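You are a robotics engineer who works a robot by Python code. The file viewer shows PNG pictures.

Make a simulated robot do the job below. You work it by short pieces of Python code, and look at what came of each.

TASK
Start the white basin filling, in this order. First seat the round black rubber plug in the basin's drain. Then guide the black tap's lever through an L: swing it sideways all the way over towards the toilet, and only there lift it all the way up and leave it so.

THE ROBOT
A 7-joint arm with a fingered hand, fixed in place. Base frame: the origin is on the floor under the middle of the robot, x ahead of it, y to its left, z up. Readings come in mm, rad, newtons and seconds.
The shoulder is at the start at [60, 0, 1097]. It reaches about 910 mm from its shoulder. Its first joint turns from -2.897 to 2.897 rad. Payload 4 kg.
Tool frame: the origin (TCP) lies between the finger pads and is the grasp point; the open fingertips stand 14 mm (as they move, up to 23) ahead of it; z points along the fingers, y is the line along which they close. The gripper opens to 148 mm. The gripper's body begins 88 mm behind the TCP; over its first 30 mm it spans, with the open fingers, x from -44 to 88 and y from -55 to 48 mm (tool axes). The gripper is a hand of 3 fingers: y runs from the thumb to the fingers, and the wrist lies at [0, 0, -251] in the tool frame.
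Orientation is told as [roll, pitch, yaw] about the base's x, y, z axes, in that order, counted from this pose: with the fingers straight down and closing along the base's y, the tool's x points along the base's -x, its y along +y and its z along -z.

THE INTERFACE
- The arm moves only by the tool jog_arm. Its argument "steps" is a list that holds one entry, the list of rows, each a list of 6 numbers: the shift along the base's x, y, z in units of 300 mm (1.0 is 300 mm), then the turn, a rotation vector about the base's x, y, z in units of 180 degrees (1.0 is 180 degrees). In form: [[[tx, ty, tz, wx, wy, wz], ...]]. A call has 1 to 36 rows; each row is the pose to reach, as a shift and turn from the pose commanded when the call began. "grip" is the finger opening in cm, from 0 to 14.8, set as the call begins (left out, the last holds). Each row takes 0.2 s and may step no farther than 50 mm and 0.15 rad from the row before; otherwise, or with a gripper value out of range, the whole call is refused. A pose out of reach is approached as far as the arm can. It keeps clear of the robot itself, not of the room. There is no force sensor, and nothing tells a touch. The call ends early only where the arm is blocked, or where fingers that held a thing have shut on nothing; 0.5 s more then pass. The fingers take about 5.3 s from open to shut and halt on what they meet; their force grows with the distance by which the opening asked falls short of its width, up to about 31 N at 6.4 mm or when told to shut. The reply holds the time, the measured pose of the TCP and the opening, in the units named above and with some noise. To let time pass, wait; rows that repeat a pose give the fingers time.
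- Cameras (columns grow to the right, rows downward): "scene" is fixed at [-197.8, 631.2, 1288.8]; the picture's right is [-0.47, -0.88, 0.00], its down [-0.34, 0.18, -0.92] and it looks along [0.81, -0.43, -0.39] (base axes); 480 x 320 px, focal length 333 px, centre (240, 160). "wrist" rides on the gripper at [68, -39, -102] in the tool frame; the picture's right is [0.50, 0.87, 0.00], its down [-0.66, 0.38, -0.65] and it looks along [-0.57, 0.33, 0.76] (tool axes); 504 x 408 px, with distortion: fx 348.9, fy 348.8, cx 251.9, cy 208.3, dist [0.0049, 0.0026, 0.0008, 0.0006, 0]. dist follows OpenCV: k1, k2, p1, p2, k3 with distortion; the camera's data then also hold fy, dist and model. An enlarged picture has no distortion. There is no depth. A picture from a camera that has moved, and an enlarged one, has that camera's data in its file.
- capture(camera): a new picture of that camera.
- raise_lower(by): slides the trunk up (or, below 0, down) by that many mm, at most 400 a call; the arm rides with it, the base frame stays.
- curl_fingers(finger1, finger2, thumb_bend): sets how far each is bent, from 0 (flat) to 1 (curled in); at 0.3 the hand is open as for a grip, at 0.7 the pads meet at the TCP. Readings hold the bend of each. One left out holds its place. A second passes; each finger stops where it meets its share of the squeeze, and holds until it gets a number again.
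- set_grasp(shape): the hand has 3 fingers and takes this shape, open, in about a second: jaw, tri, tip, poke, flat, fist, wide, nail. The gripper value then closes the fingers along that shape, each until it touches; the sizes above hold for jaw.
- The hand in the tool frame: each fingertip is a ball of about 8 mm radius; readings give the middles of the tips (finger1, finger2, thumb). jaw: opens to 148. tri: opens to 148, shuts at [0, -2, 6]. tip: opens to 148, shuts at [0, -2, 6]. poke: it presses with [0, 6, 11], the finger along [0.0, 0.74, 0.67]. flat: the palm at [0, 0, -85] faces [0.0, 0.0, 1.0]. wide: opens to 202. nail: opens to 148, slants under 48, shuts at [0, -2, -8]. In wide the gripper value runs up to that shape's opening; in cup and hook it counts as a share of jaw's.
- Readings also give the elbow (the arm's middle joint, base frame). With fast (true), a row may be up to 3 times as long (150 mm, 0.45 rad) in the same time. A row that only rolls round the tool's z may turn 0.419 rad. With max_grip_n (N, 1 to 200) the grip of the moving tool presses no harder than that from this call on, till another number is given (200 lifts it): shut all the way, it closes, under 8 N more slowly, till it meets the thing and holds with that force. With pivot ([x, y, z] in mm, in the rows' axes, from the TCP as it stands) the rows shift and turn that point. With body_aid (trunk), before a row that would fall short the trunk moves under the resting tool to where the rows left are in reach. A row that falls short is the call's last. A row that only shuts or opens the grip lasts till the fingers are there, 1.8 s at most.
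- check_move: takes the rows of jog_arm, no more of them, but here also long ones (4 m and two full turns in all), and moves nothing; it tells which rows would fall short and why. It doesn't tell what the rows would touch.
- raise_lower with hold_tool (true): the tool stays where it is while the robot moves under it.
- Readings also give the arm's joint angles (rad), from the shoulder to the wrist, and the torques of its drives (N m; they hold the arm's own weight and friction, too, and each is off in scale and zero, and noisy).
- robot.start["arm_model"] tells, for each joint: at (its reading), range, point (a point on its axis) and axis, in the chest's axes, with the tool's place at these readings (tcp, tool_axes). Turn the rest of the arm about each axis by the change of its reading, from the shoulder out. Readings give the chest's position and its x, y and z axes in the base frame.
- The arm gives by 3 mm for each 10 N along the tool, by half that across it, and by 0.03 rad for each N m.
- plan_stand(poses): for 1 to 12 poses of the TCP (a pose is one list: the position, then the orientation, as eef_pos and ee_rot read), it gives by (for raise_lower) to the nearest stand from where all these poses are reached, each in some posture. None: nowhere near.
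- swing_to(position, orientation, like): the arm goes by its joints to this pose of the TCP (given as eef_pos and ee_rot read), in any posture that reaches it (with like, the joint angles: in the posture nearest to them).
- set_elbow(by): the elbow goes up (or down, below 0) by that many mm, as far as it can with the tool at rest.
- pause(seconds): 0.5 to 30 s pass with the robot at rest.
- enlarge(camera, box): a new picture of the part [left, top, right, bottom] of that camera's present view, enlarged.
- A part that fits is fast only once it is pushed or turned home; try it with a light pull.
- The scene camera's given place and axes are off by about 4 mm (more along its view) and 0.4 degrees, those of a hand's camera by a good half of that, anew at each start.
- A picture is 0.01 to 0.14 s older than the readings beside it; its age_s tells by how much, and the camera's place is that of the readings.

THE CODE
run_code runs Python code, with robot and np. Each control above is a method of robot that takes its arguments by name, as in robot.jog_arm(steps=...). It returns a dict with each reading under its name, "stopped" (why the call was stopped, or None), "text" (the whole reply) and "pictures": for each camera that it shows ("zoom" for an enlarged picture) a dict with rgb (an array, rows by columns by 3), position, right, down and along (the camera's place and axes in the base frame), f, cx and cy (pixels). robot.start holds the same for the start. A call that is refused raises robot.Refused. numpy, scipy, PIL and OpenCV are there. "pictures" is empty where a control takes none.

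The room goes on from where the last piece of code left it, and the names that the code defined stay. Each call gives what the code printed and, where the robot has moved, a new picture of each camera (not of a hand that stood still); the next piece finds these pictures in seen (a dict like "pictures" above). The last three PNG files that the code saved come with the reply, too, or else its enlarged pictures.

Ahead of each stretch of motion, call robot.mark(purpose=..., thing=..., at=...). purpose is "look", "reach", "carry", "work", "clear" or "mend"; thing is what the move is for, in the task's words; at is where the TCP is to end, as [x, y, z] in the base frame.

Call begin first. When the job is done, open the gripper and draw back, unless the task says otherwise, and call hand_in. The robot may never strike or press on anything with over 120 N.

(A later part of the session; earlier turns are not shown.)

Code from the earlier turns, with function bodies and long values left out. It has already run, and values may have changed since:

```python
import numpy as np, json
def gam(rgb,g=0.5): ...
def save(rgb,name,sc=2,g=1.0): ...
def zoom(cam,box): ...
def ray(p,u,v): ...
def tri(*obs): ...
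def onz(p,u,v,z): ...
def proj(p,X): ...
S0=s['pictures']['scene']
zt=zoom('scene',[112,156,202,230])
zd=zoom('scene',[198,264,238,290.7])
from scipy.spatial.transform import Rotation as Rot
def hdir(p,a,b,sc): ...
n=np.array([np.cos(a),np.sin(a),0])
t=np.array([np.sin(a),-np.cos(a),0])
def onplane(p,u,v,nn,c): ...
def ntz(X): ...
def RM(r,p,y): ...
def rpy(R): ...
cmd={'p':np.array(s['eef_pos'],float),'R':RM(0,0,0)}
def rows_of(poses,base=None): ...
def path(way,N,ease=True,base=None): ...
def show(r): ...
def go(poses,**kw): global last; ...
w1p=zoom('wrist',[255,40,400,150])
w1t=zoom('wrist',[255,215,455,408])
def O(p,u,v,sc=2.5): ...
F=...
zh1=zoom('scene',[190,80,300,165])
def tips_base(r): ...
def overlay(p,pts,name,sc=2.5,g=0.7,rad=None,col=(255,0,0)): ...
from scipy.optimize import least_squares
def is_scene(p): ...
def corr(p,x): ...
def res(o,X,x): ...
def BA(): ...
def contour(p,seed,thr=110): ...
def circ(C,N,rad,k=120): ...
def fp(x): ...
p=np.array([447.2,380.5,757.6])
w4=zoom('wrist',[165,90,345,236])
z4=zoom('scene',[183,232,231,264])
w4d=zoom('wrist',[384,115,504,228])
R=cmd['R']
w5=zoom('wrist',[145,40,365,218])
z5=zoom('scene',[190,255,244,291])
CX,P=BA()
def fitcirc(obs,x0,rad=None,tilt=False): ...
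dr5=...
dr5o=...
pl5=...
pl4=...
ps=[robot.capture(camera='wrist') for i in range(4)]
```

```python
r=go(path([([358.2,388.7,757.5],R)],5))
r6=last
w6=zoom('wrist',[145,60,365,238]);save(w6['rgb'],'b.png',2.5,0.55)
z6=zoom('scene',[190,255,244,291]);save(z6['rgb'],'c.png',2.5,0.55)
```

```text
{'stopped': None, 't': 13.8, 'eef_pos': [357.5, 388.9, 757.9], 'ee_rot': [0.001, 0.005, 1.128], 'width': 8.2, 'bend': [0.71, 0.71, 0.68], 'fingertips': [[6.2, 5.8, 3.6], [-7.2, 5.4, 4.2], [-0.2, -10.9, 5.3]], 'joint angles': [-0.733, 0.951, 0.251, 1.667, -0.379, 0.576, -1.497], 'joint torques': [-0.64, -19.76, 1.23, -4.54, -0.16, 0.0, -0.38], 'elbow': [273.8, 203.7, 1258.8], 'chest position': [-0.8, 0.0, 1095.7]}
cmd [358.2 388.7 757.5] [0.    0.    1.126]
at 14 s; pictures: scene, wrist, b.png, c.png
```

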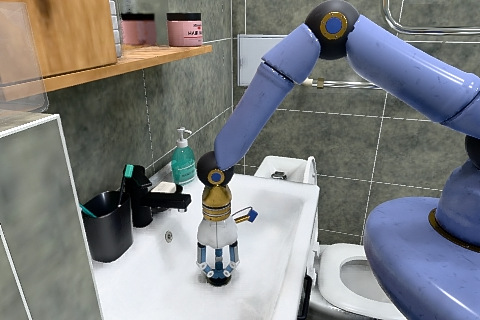

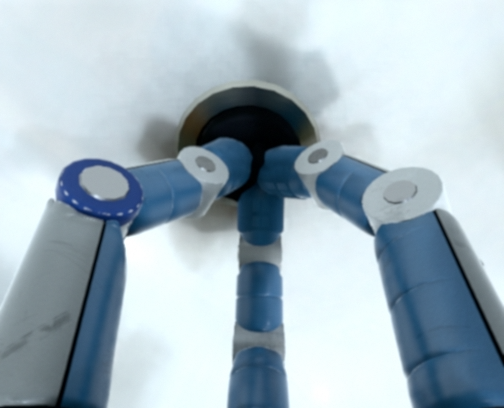

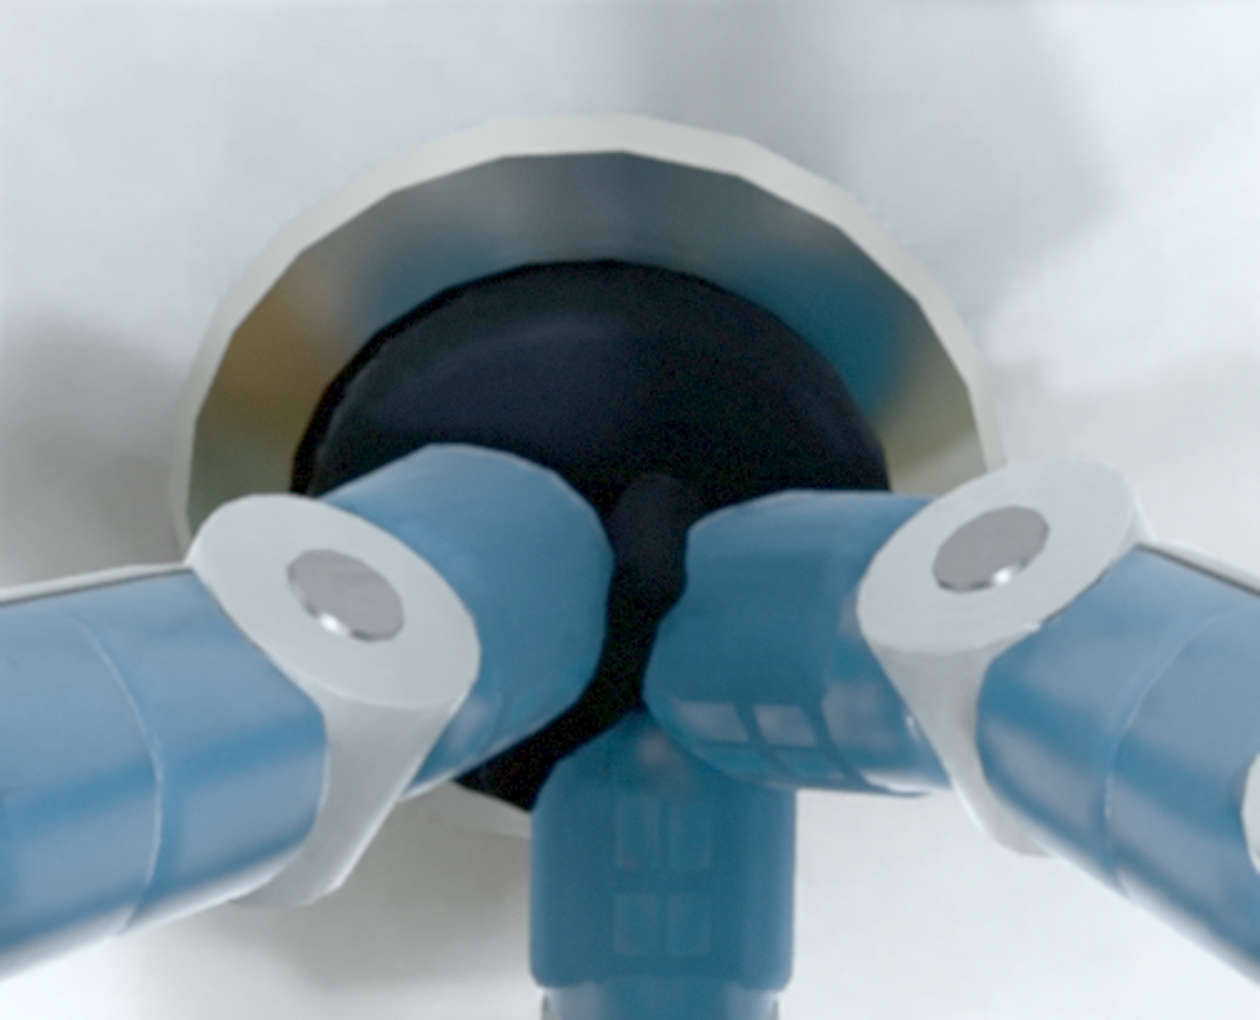

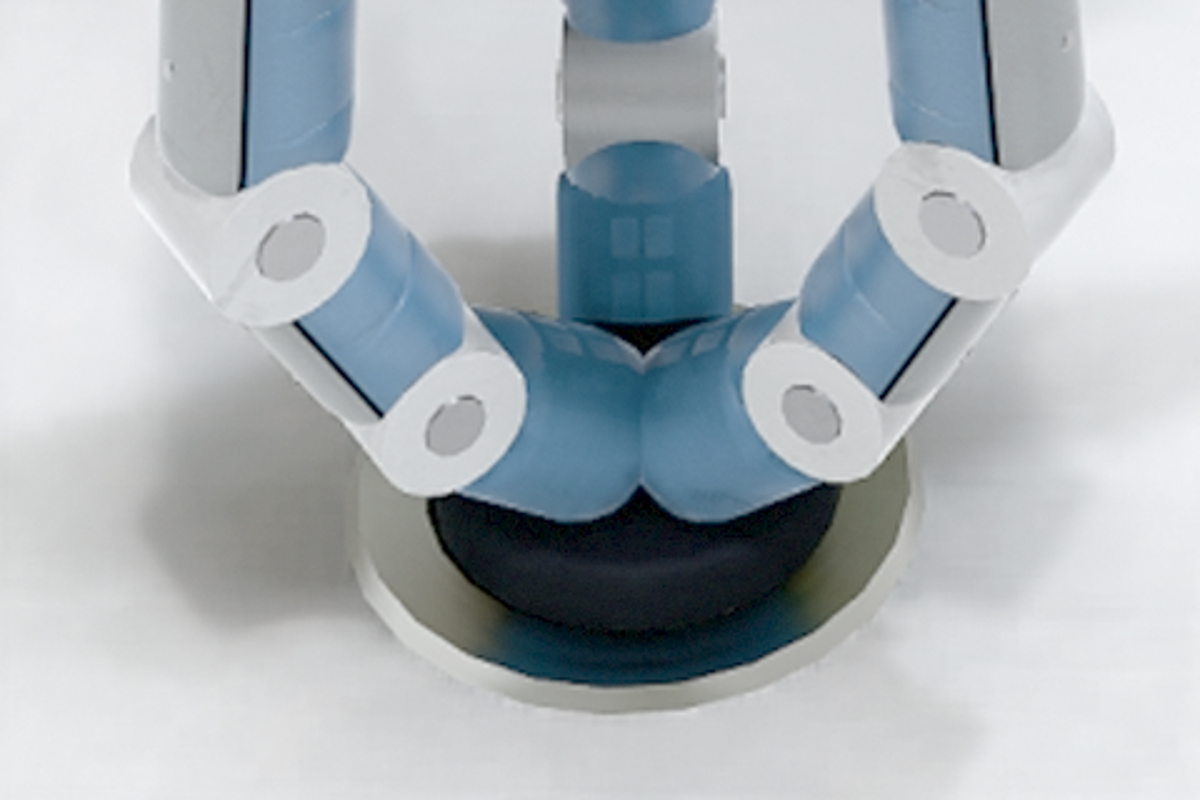

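```python
robot.mark(purpose='work',thing="plug in the basin's drain",at=[359.1,388.9,752])
r=go([(np.array([359.1,388.9,z]),R) for z in (756.5,755,753.5,752,752)])
r7=last
w7=zoom('wrist',[145,60,365,238]);save(w7['rgb'],'b.png',2.5,0.5)
z7=zoom('scene',[190,255,244,291]);save(z7['rgb'],'c.png',2.5,0.5)
```

```text
{'stopped': None, 't': 14.9, 'eef_pos': [359.2, 388.6, 757.0], 'ee_rot': [-0.001, 0.001, 1.13], 'width': 8.7, 'bend': [0.7, 0.71, 0.68], 'fingertips': [[6.2, 5.8, 3.6], [-7.2, 5.4, 4.2], [-0.5, -10.4, 5.1]], 'joint angles': [-0.737, 0.956, 0.246, 1.662, -0.382, 0.572, -1.492], 'joint torques': [-0.43, -15.65, 0.23, -2.82, -0.23, -0.27, -0.36], 'elbow': [274.0, 207.9, 1261.7], 'chest position': [-0.9, -0.3, 1095.7]}
cmd [359.1 388.9 752. ] [0.    0.    1.126]
at 15 s; pictures: scene, wrist, b.png, c.png
```

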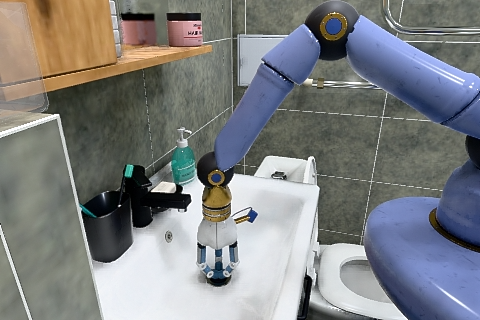

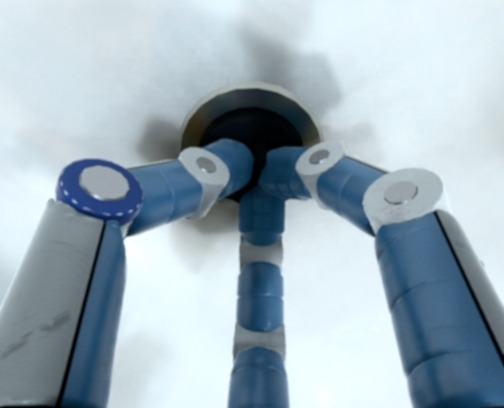

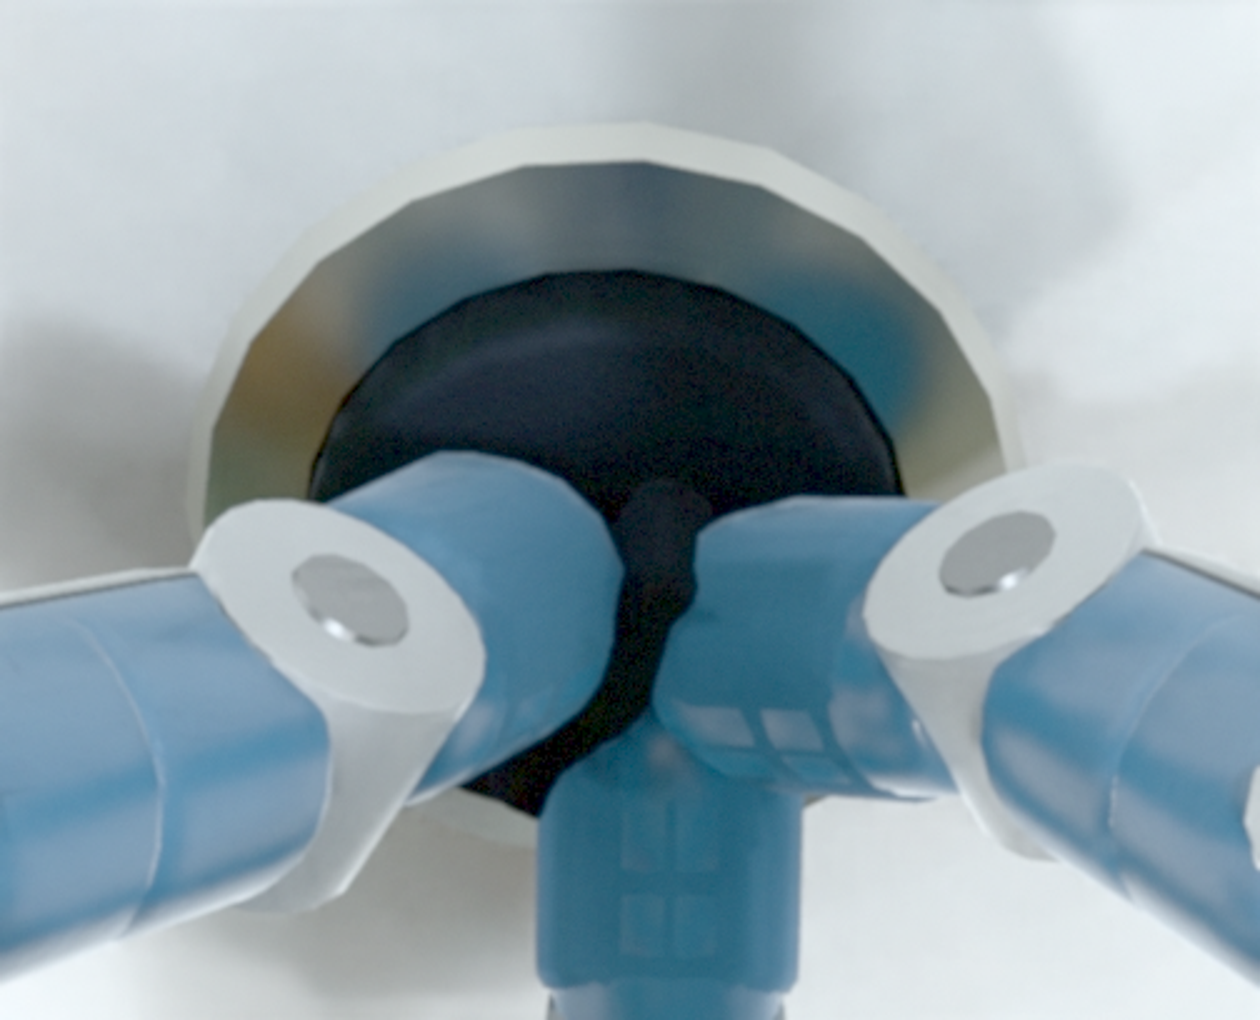

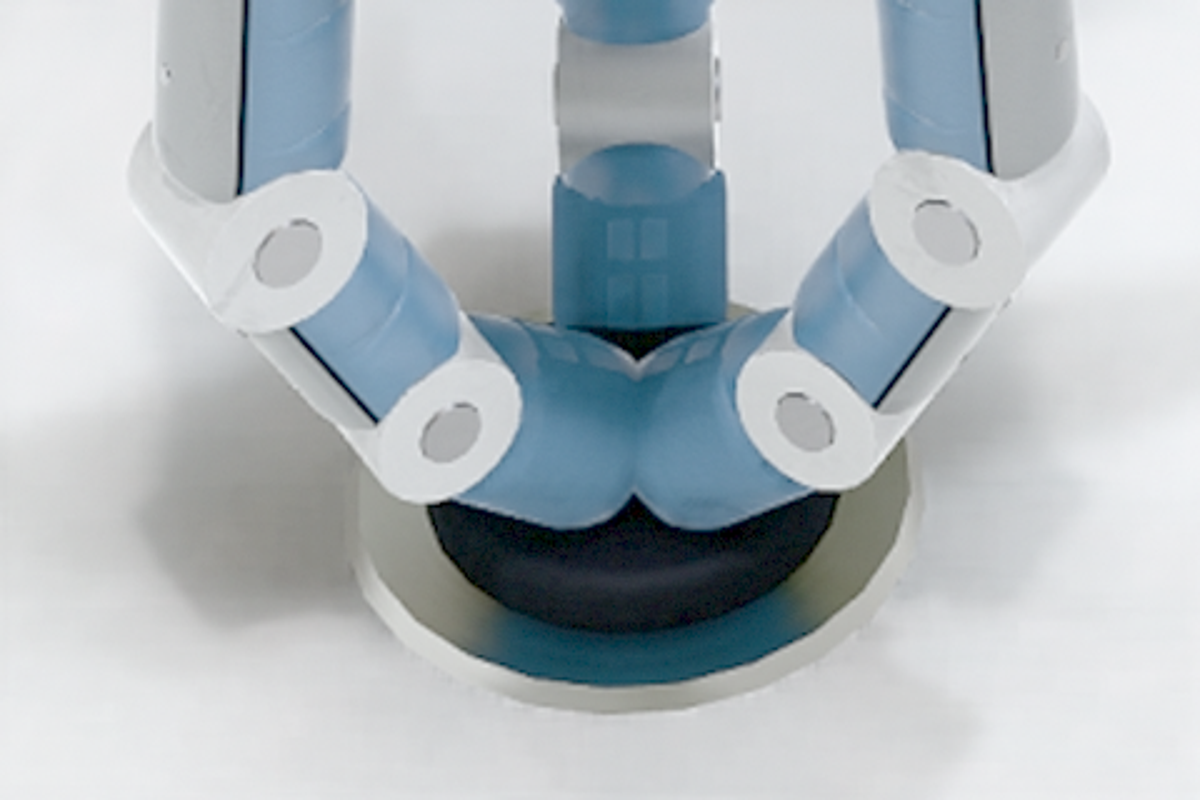

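```python
r=go([(np.array([359.1,388.9,z]),R) for z in (750,748.5)])
w8=zoom('wrist',[145,60,365,238]);save(w8['rgb'],'a.png',2.5,0.5)
r=go([(np.array([359.1,388.9,z]),R) for z in (753,757,758.5,759.8)])
w9=zoom('wrist',[145,60,365,238]);save(w9['rgb'],'b.png',2.5,0.5)
z9=zoom('scene',[190,255,244,291]);save(z9['rgb'],'c.png',2.5,0.5)
```

```text
{'stopped': None, 't': 15.5, 'eef_pos': [359.7, 388.6, 756.6], 'ee_rot': [-0.004, -0.001, 1.128], 'width': 9.0, 'bend': [0.7, 0.71, 0.68], 'fingertips': [[5.5, 6.6, 4.6], [-6.5, 6.8, 3.7], [0.5, -9.7, 4.1]], 'joint angles': [-0.737, 0.958, 0.244, 1.662, -0.384, 0.569, -1.492], 'joint torques': [-1.0, -10.71, -0.17, -1.2, -0.12, -0.01, -0.34], 'elbow': [274.0, 207.9, 1261.7], 'chest position': [-1.1, -0.6, 1095.8]}
cmd [359.1 388.9 748.5] [0.    0.    1.126]
{'stopped': None, 't': 16.6, 'eef_pos': [357.7, 388.9, 760.0], 'ee_rot': [0.002, 0.004, 1.129], 'width': 8.5, 'bend': [0.71, 0.71, 0.68], 'fingertips': [[5.5, 5.7, 3.5], [-6.5, 6.0, 3.5], [0.1, -10.5, 5.9]], 'joint angles': [-0.728, 0.948, 0.255, 1.665, -0.38, 0.579, -1.497], 'joint torques': [0.19, -19.61, 1.7, -4.48, -0.04, 0.14, -0.39], 'elbow': [271.4, 202.4, 1261.8], 'chest position': [-0.2, -0.3, 1096.0]}
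cmd [359.1 388.9 759.8] [0.    0.    1.126]
at 17 s; pictures: scene, wrist, a.png, b.png, c.png
```

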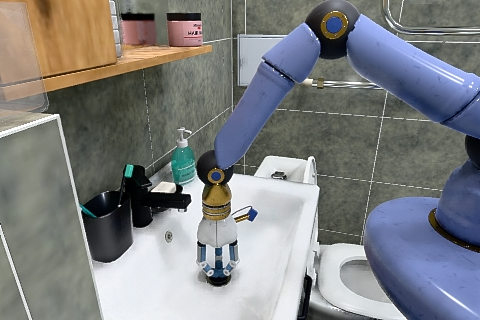

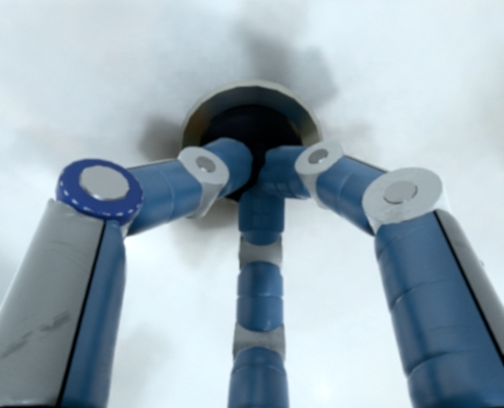

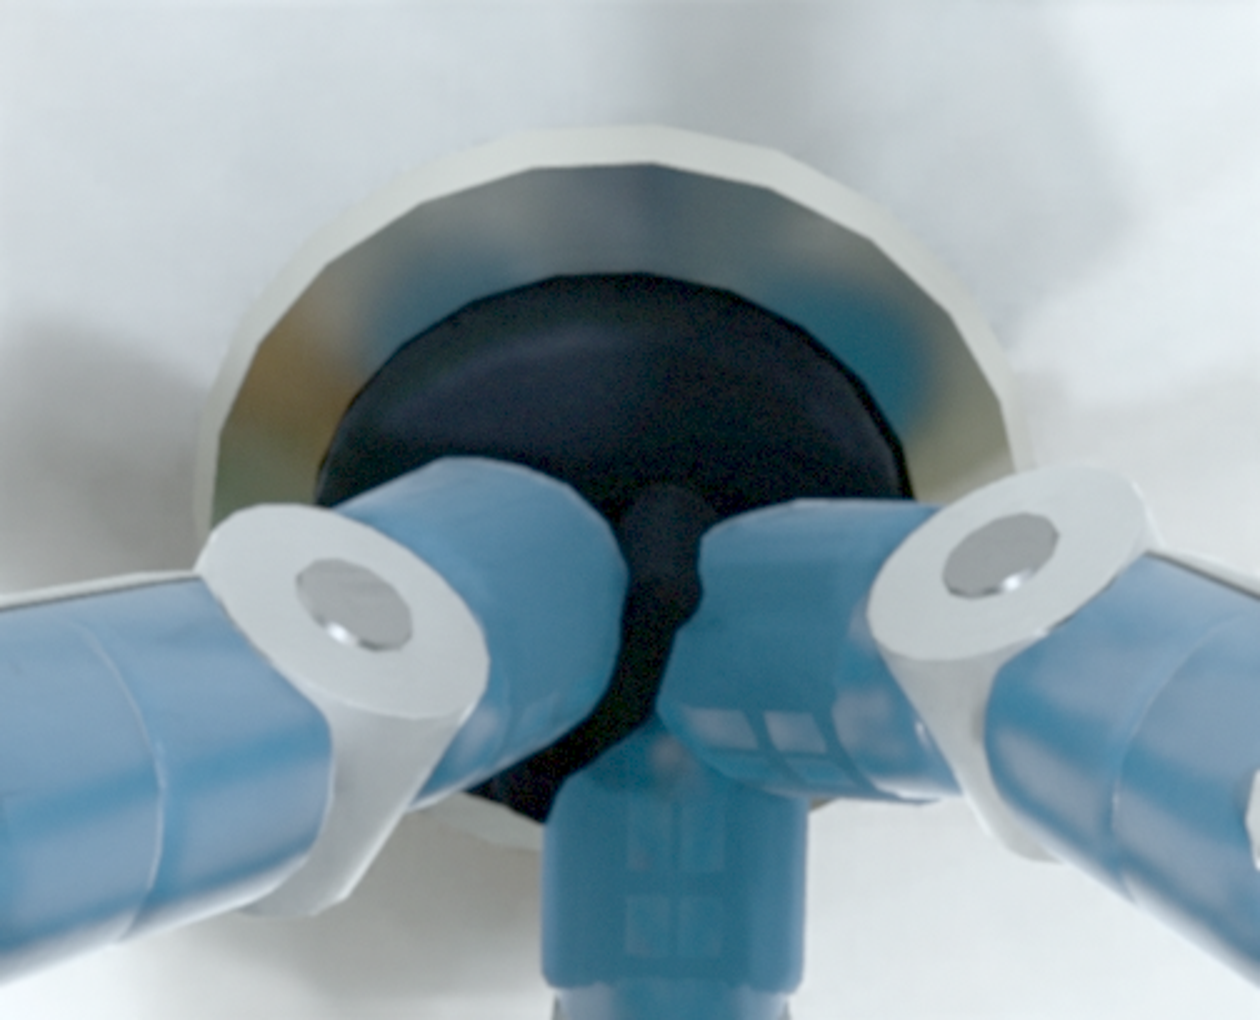

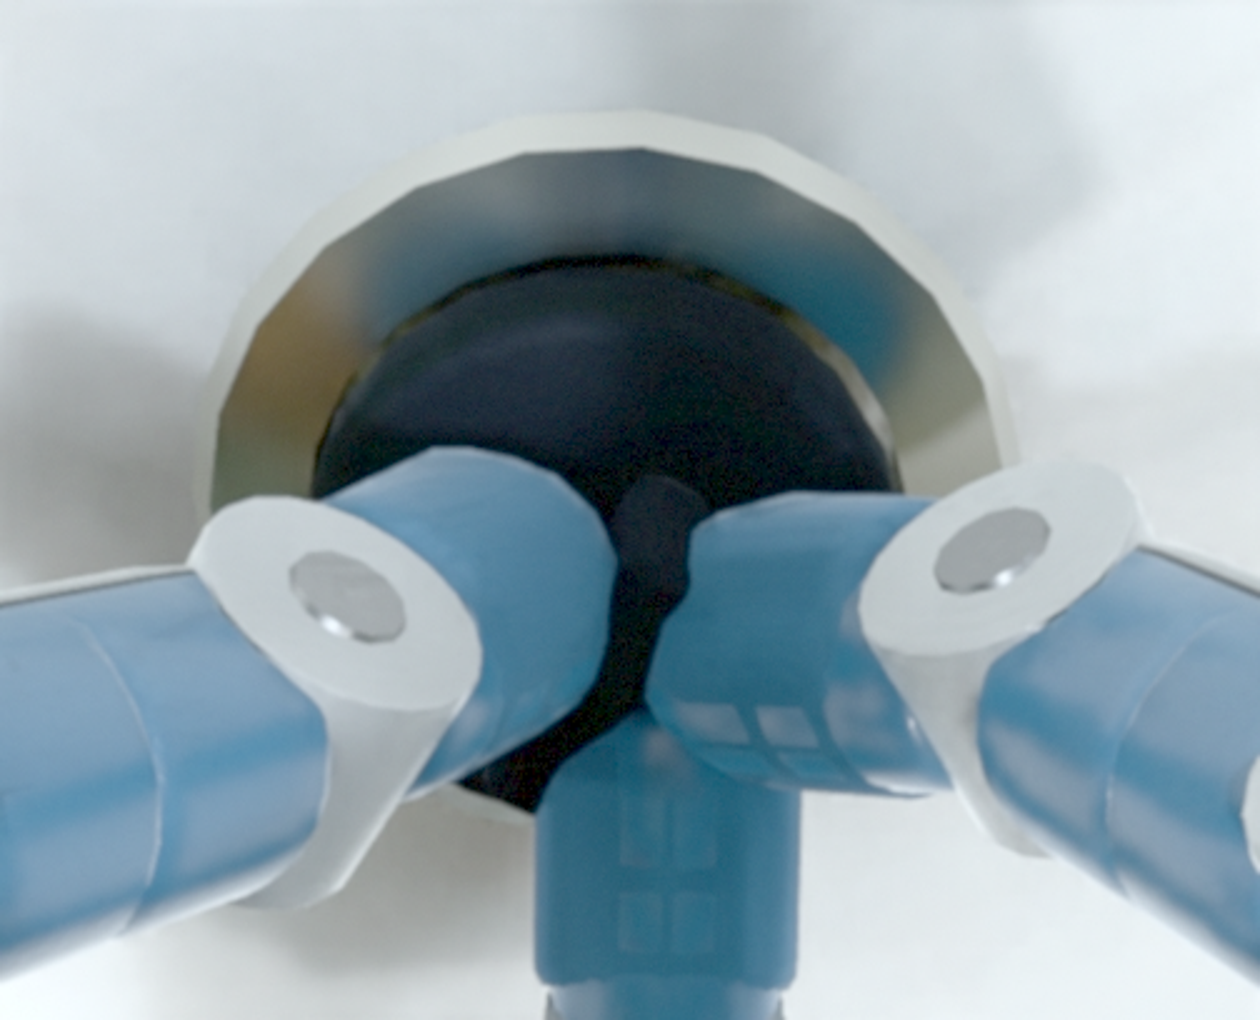

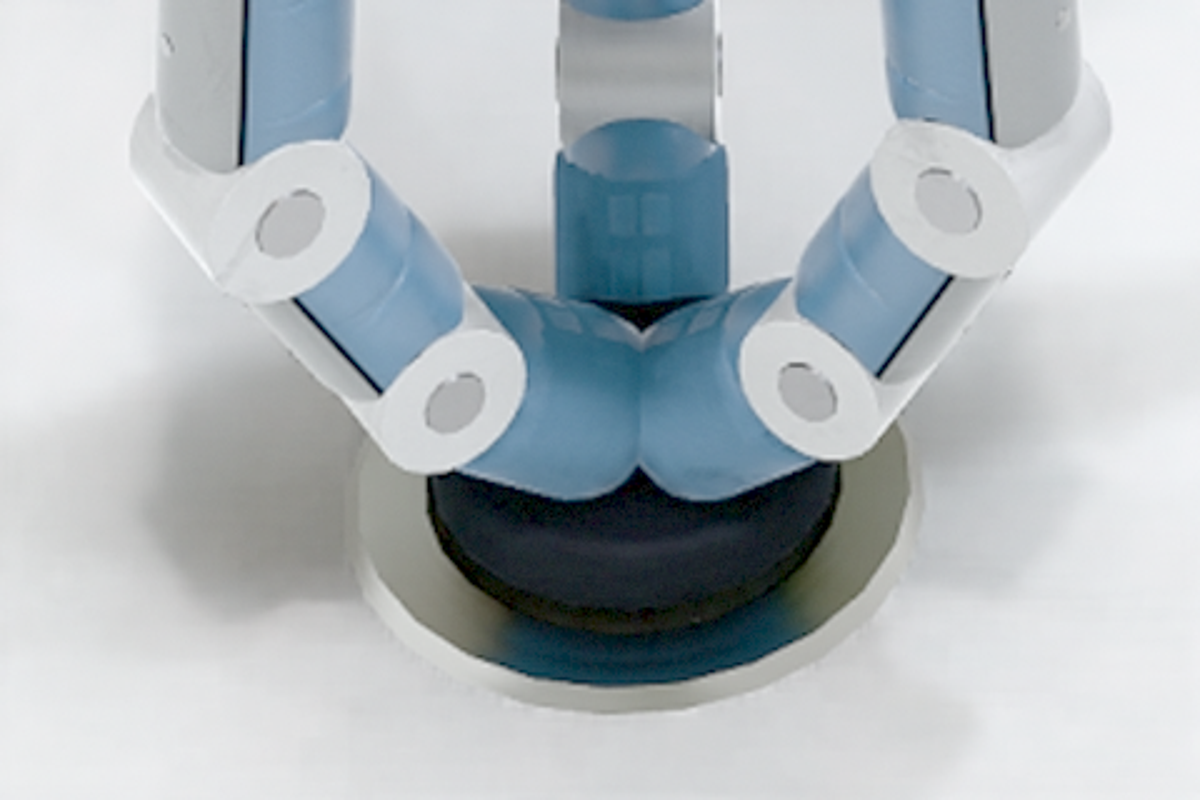

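```python
robot.mark(purpose='work',thing="plug in the basin's drain",at=[359.1,388.9,757])
r=go([(np.array([359.2,388.8,z]),R) for z in (766,772,772,766,760,757,754,751,748,746.5,746.5)])
z10=zoom('scene',[190,255,244,291]);save(z10['rgb'],'a.png',2.5,0.5)
r=go([(np.array([359.2,388.8,z]),R) for z in (751,755,756.6)])
z11=zoom('scene',[190,255,244,291]);save(z11['rgb'],'b.png',2.5,0.5)
w11=zoom('wrist',[145,60,365,238]);save(w11['rgb'],'c.png',2.5,0.5)
```

```text
{'stopped': None, 't': 18.9, 'eef_pos': [359.7, 389.3, 757.1], 'ee_rot': [-0.004, -0.002, 1.129], 'width': 9.0, 'bend': [0.7, 0.71, 0.68], 'fingertips': [[5.9, 6.8, 3.7], [-6.1, 6.8, 4.3], [0.1, -10.2, 3.5]], 'joint angles': [-0.737, 0.96, 0.248, 1.66, -0.391, 0.571, -1.487], 'joint torques': [-1.82, -8.75, 0.46, -0.07, 0.14, -0.17, -0.31], 'elbow': [273.2, 205.7, 1260.0], 'chest position': [-0.9, -1.1, 1096.3]}
cmd [359.2 388.8 746.5] [0.    0.    1.126]
{'stopped': None, 't': 19.8, 'eef_pos': [360.2, 389.9, 758.3], 'ee_rot': [-0.002, 0.003, 1.129], 'width': 8.4, 'bend': [0.71, 0.71, 0.68], 'fingertips': [[5.6, 6.2, 4.0], [-6.6, 5.5, 3.4], [0.2, -9.3, 5.1]], 'joint angles': [-0.728, 0.955, 0.257, 1.66, -0.387, 0.579, -1.492], 'joint torques': [-0.15, -19.34, 2.09, -4.92, -0.01, 0.13, -0.39], 'elbow': [272.6, 207.9, 1260.3], 'chest position': [0.2, 0.1, 1095.3]}
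cmd [359.2 388.8 756.6] [0.    0.    1.126]
at 20 s; pictures: scene, wrist, a.png, b.png, c.png
```

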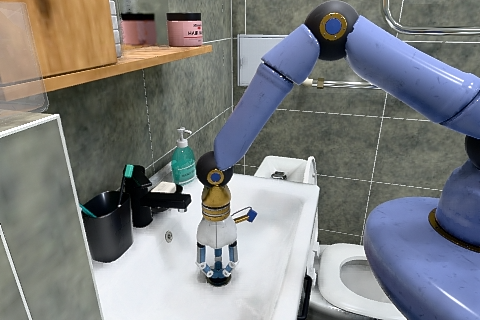

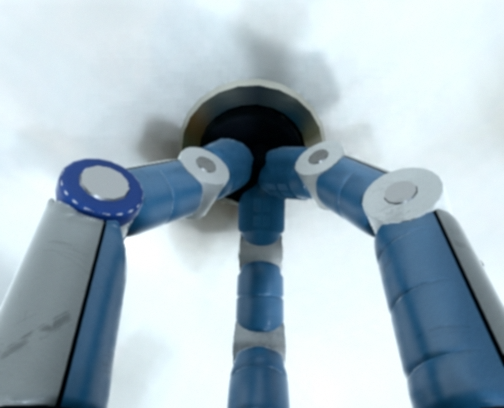

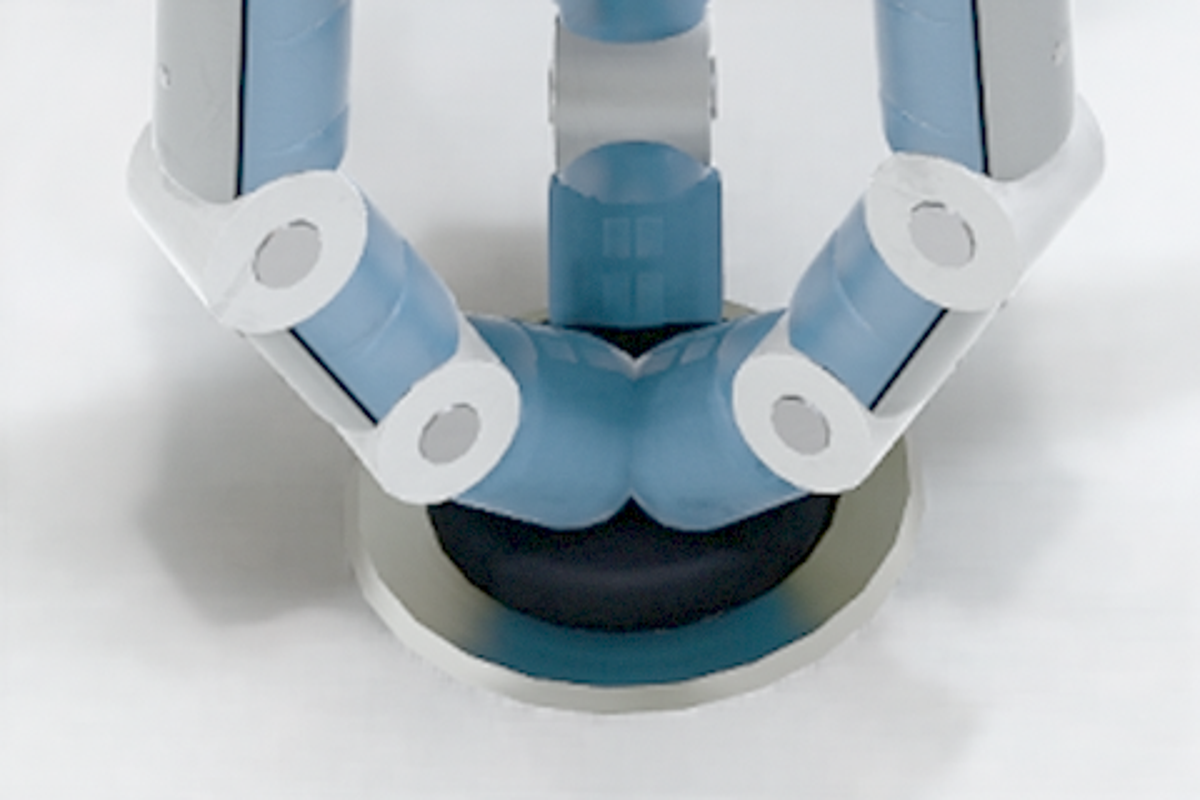

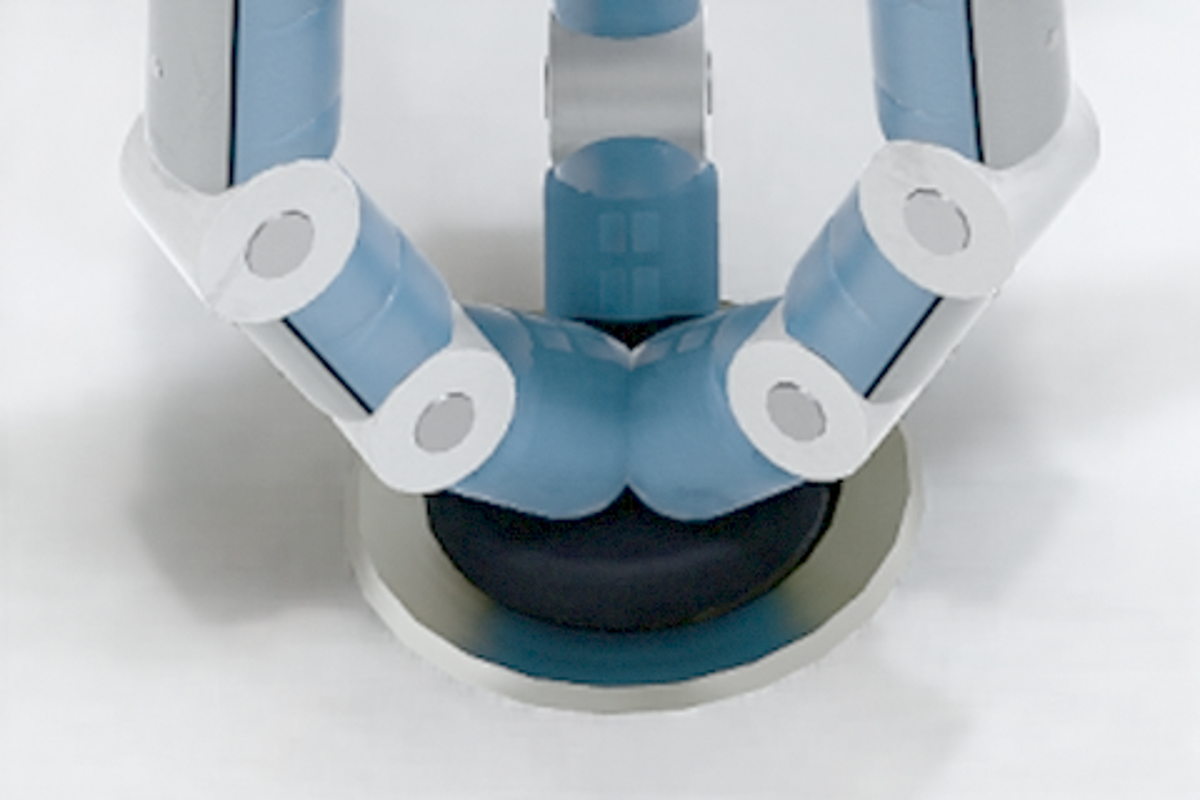

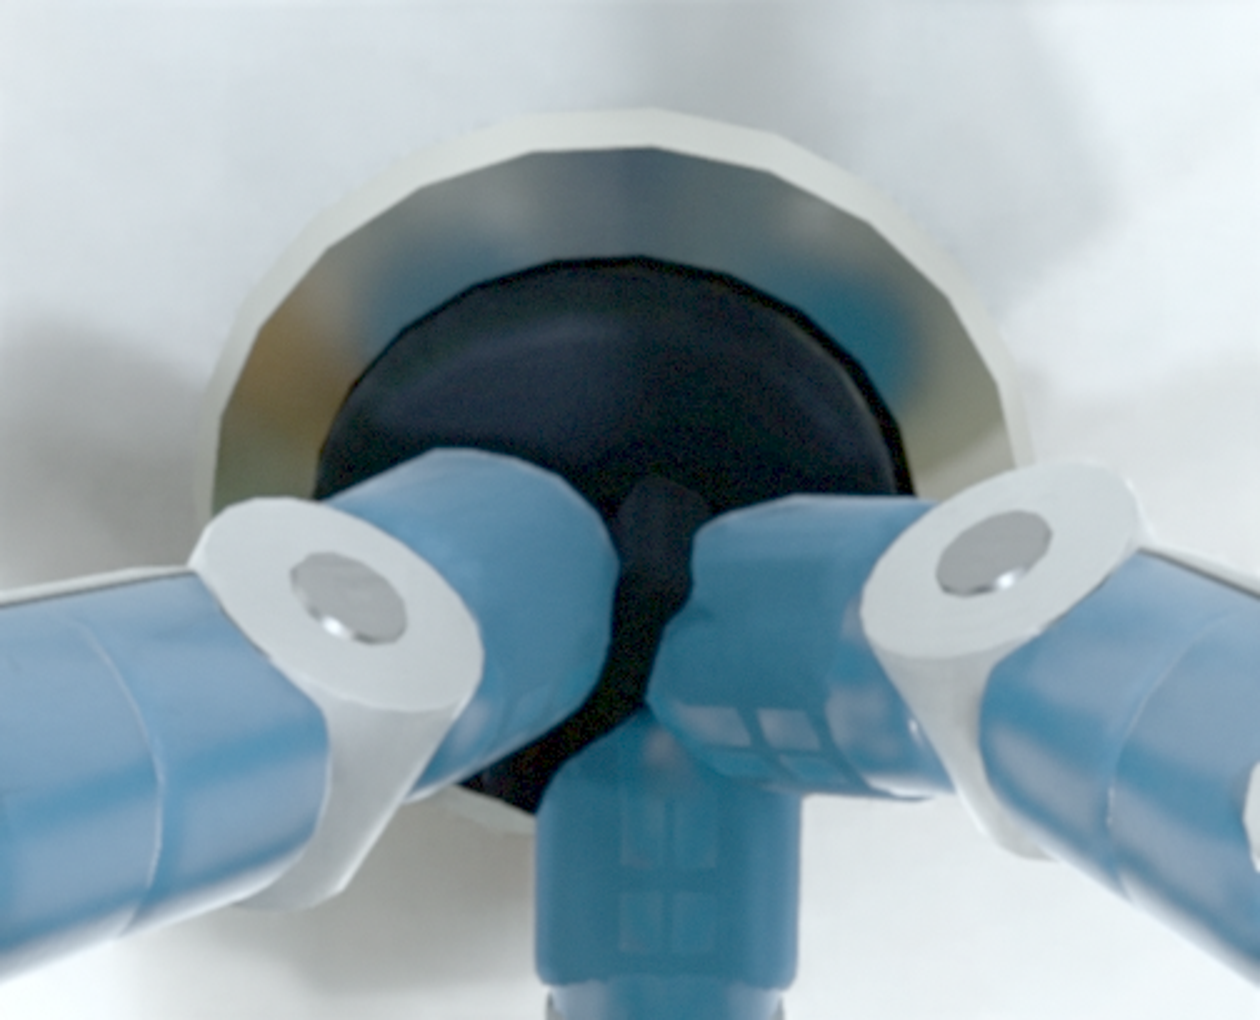

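```python
def Rz(a): return Rot.from_euler('z',a,degrees=True).as_matrix()
def Ry(a): return Rot.from_euler('y',a,degrees=True).as_matrix()
def RH(az,tilt): return Rz(az)@Ry(-(90-tilt))@RM(0,0,60)
AX=np.array([492.5,521.5,979.3])
def lever_pose(az,lift=0,tilt=25,rg=65,left=4,haz=None,back=0,piv=np.array([0,0,-5.])):
    loc=np.array([-rg,left,0.]);loc=piv+Ry(lift)@(loc-piv)
    R=RH(az if haz is None else haz,tilt);return AX+Rz(az)@loc-(5+back)*R[:,2],R
def C(o): return (corr(o[0],CX),)+tuple(o[1:])
def line_pt(o,l1,l2):
    a,d1=ray(*C(l1));_,d2=ray(*C(l2));N=np.cross(d1,d2);q=C(o);return onplane(q[0],q[1],q[2],N,a@N)
tb=[line_pt(O(w1t,*uv),O(S0,240,543),O(S0,200,513)) for uv in ((825,770),(1020,1015))];print('teal brush',np.round(tb))
print('cup rim',[onz(*C(O(zt,*uv)),z).round() for z in (950,965) for uv in ((312,430),(100,378),(20,655))],[onz(*C(O(w1t,*uv)),z).round() for z in (950,965) for uv in ((660,710),(830,745),(995,810),(770,918))])
print('nozzle',onz(*C(O(zh1,92,495)),990).round())
obst={'spout':[P['sp_r']+k*n+[0,0,-dz] for k in range(0,100,10) for dz in (0,20)]+[P['sp_l']+k*n+[0,0,-dz] for k in range(0,100,10) for dz in (0,20)],
'brush':[P['brush']+[-6,k*0.3,-k] for k in range(0,60,8)],'teal':[tb[0]+(tb[1]-tb[0])*k for k in np.linspace(0,1.6,9)],
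'pump':[np.array([646,361,1000.]),onz(*C(O(zh1,92,495)),990),np.array([635,361,1000.])],
'shelf':[640*n+k*t+[0,0,1200] for k in range(-300,300,10)],
'lever':[P['lev_r']+[0,0,-4],P['lev_l']+[0,0,-4]]}
def hand_spheres(p,R,r=25):
    L=[]
    for a in (30,150,270):
        d=np.array([np.cos(np.radians(a)),np.sin(np.radians(a)),0])
        L+=[(d*r+[0,0,5],9),(d*(r+14)+[0,0,-7],12),(d*(r*0.5+35)+[0,0,-38],14),(d*38+[0,0,-85],13)]
    L+=[(np.array([0,0,-105.]),46),(np.array([0,0,-150.]),36),(np.array([0,0,-200.]),40),(np.array([0,0,-251.]),48),(np.array([76,-44,-112.]),22),(np.array([70,-40,-140.]),8)]
    return [(p+R@c,rr) for c,rr in L]
def clear(poses,r=25):
    return {k:round(min(np.linalg.norm(np.array(v)-c,axis=1).min()-rr for p,R in poses for c,rr in hand_spheres(p,R,r)),1) for k,v in obst.items()}
pre=lever_pose(5.3,back=38,left=1)
way=[([355,388,800],R),([328,412,905],RH(5,62)),([338,480,990],RH(5,34)),pre]
pp=path(way,16);print(pre[0],clear(pp))
sw=[lever_pose(a) for a in np.linspace(5.3,95,10)];print(clear(sw,14))
lf=[lever_pose(95,l,25+l*0.6) for l in (10,20,30)];print(clear(lf,14))
print(robot.check_move(steps=[rows_of(pp+sw+lf)])['text'])
```

```text
teal brush [[401. 612. 940.]
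 [378. 632. 982.]]
cup rim [array([442., 543., 950.]), array([482., 575., 950.]), array([387., 602., 950.]), array([414., 547., 965.]), array([452., 577., 965.]), array([361., 603., 965.])] [array([431., 556., 950.]), array([401., 580., 950.]), array([371., 617., 950.]), array([418., 657., 950.]), array([431., 526., 965.]), array([404., 547., 965.]), array([377., 582., 965.]), array([419., 618., 965.])]
nozzle [650. 333. 990.]
[388.88090298 512.89184066 997.47258525] {'spout': np.float64(27.1), 'brush': np.float64(57.1), 'teal': np.float64(68.8), 'pump': np.float64(230.5), 'shelf': np.float64(129.3), 'lever': np.float64(18.5)}
{'spout': np.float64(16.2), 'brush': np.float64(26.9), 'teal': np.float64(59.2), 'pump': np.float64(30.8), 'shelf': np.float64(114.4), 'lever': np.float64(-6.1)}
{'spout': np.float64(51.1), 'brush': np.float64(59.1), 'teal': np.float64(170.4), 'pump': np.float64(45.9), 'shelf': np.float64(34.2), 'lever': np.float64(70.2)}
every row is in reach
fingertips at the last pose, as now bent (base frame): [[496.0, 462.0, 1007.0], [486.0, 465.0, 1011.0], [498.0, 474.0, 1018.0]]
at 20 s; pictures: scene, wrist
```

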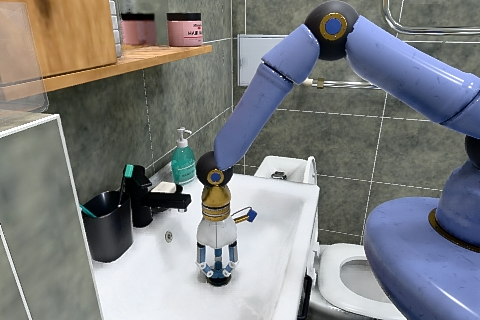

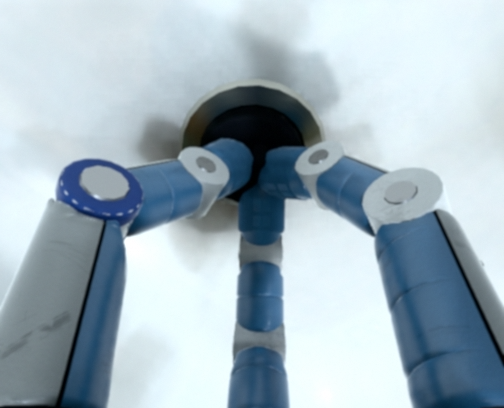

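```python
robot.mark(purpose='clear',thing='round black rubber plug',at=[355,388,800])
r=go([(np.array([359.0,388.7,754.5]),R)])
r=go([(np.array([359.0,388.7,z]),R) for z in (755.5,756.5,758,764)]+[(np.array([358,388.5,780.]),R),(np.array([355,388,800.]),R)],grip=3.4)
z12=zoom('scene',[198,264,238,290.7]);save(z12['rgb'],'a.png',2.5,0.5)
w12=zoom('wrist',[150,0,330,146]);save(w12['rgb'],'b.png',2.5,0.5)
```

```text
{'stopped': None, 't': 20.2, 'eef_pos': [360.2, 390.0, 757.8], 'ee_rot': [0.0, 0.001, 1.129], 'width': 8.4, 'bend': [0.7, 0.71, 0.68], 'fingertips': [[5.6, 6.2, 4.0], [-6.6, 5.5, 3.4], [0.2, -9.3, 5.1]], 'joint angles': [-0.728, 0.958, 0.257, 1.658, -0.387, 0.579, -1.492], 'joint torques': [-1.02, -16.91, 0.66, -4.11, -0.21, -0.11, -0.39], 'elbow': [276.0, 204.9, 1261.2], 'chest position': [-0.1, -0.2, 1095.7]}
cmd [359.  388.7 754.5] [0.    0.    1.126]
{'stopped': None, 't': 22.0, 'eef_pos': [354.2, 387.9, 800.7], 'ee_rot': [0.003, 0.0, 1.129], 'width': 34.8, 'bend': [0.61, 0.61, 0.61], 'fingertips': [[21.5, 12.4, 5.7], [-22.0, 13.4, 5.4], [0.0, -25.1, 6.2]], 'joint angles': [-0.724, 0.85, 0.264, 1.707, -0.337, 0.63, -1.52], 'joint torques': [-0.68, -19.39, 0.88, -4.61, -0.19, 0.07, -0.35], 'elbow': [259.3, 189.7, 1292.3], 'chest position': [0.5, -1.0, 1097.2]}
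cmd [355. 388. 800.] [0.    0.    1.126]
at 22 s; pictures: scene, wrist, a.png, b.png
```

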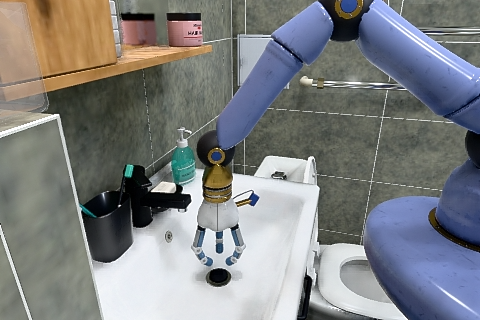

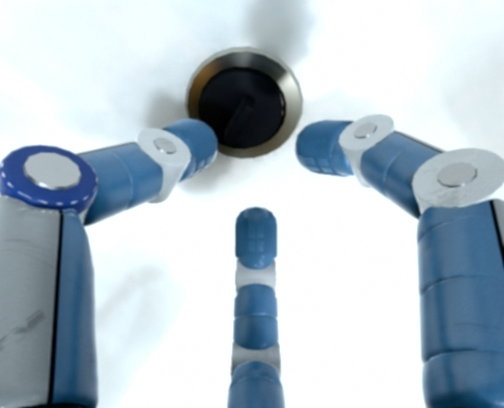

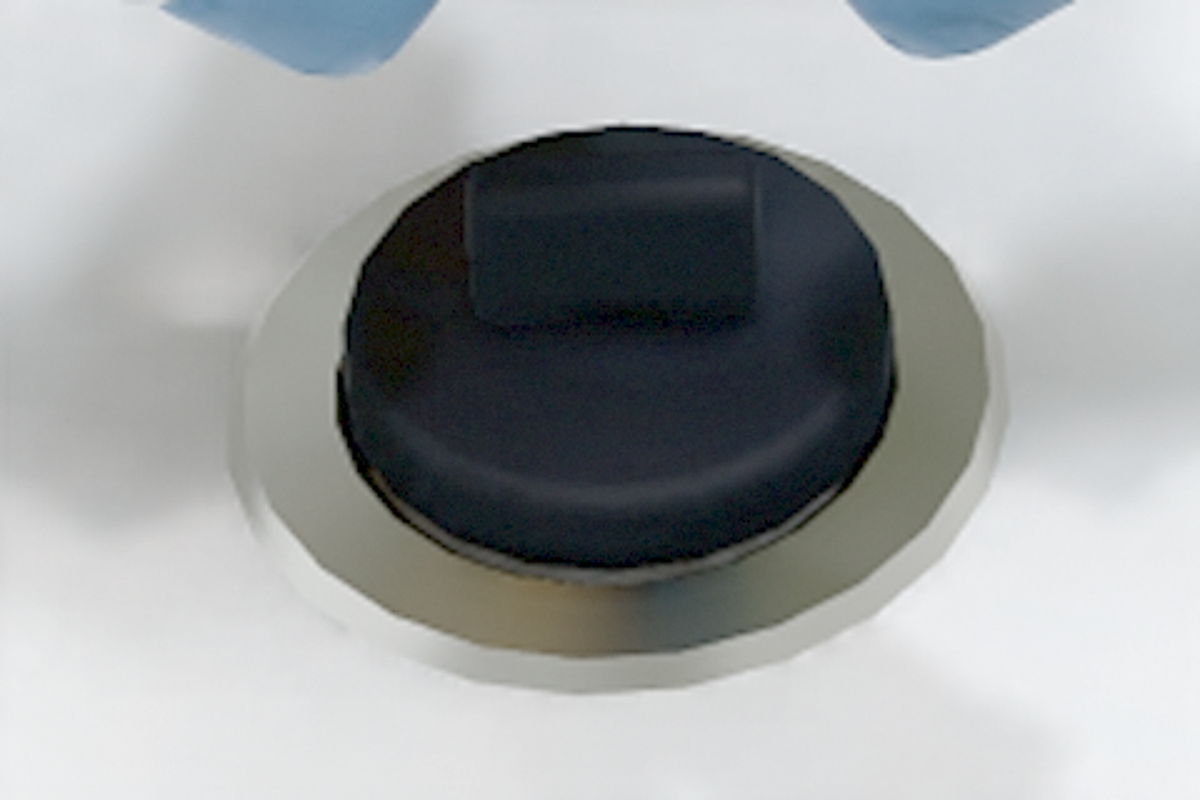

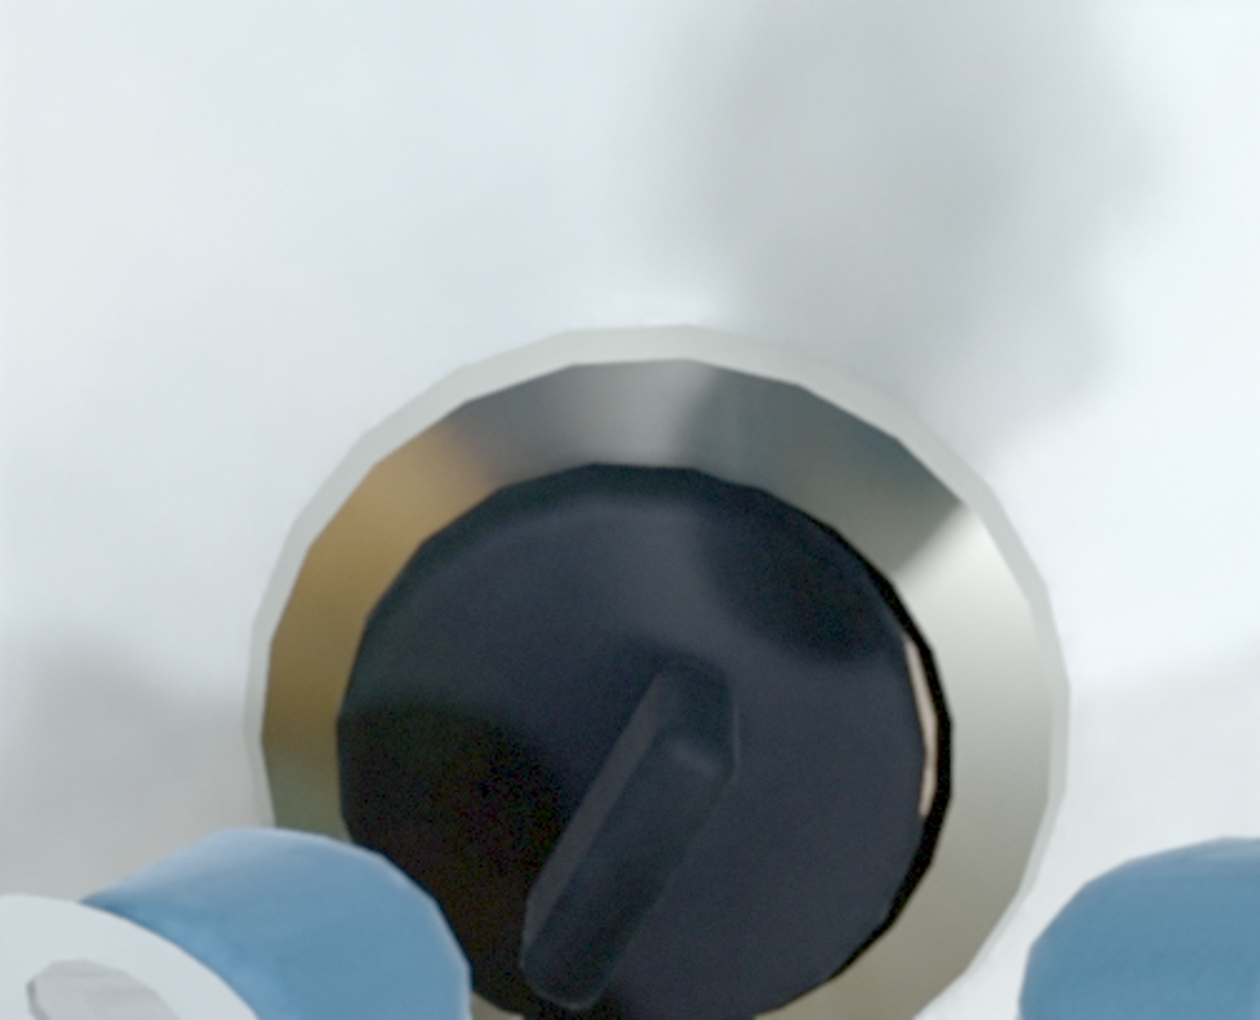

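```python
w13=zoom('wrist',[180,45,315,160]);save(w13['rgb'],'a.png',2.5,0.45)
print('tabA',tri(C(O(z12,742,170)),C(O(w12,700,757))),'tabB',tri(C(O(z12,485,185)),C(O(w12,565,975))))
rim=[(w12,[(338,722),(362,625),(420,543),(500,489),(595,464),(690,468),(768,490),(905,640),(924,750),(915,835),(885,912),(830,977)]),(z12,[(372,467),(415,515),(480,548),(550,565),(620,568),(700,557),(770,530),(830,487)])]
print(fitcirc(rim,[361,389,738,20.7]),fitcirc(rim,[361,389,738,20.7],tilt=True))
print('flange',fitcirc([(w12,[(262,740),(271,642),(308,548),(375,465),(467,401),(577,364),(690,359),(800,386),(897,438)]),(z12,[(245,400),(270,505),(320,567),(395,615),(485,647),(580,658),(680,651),(780,623),(865,578),(932,520),(975,452),(990,380),(982,315),(950,255),(900,203)])],[361,389,738,28.5]))
z13=zoom('scene',[203,266,233,286]);save(z13['rgb'],'b.png',2.5,0.45)
```

```text
tabA (array([358.7, 378.9, 756. ]), [0.1, 0.1]) tabB (array([366.9, 396.2, 755.1]), [0.6, 0.6])
(array([362.626, 388.26 , 738.147,  21.318,  -0.   ,  -0.   ]), np.float64(0.29)) (array([ 3.62772e+02,  3.88741e+02,  7.37653e+02,  2.12890e+01,
        4.00000e-03, -5.60000e-02]), np.float64(0.23))
flange (array([360.978, 388.844, 737.972,  28.455,   0.   ,   0.   ]), np.float64(0.1))
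at 22 s; pictures: a.png, b.png
```

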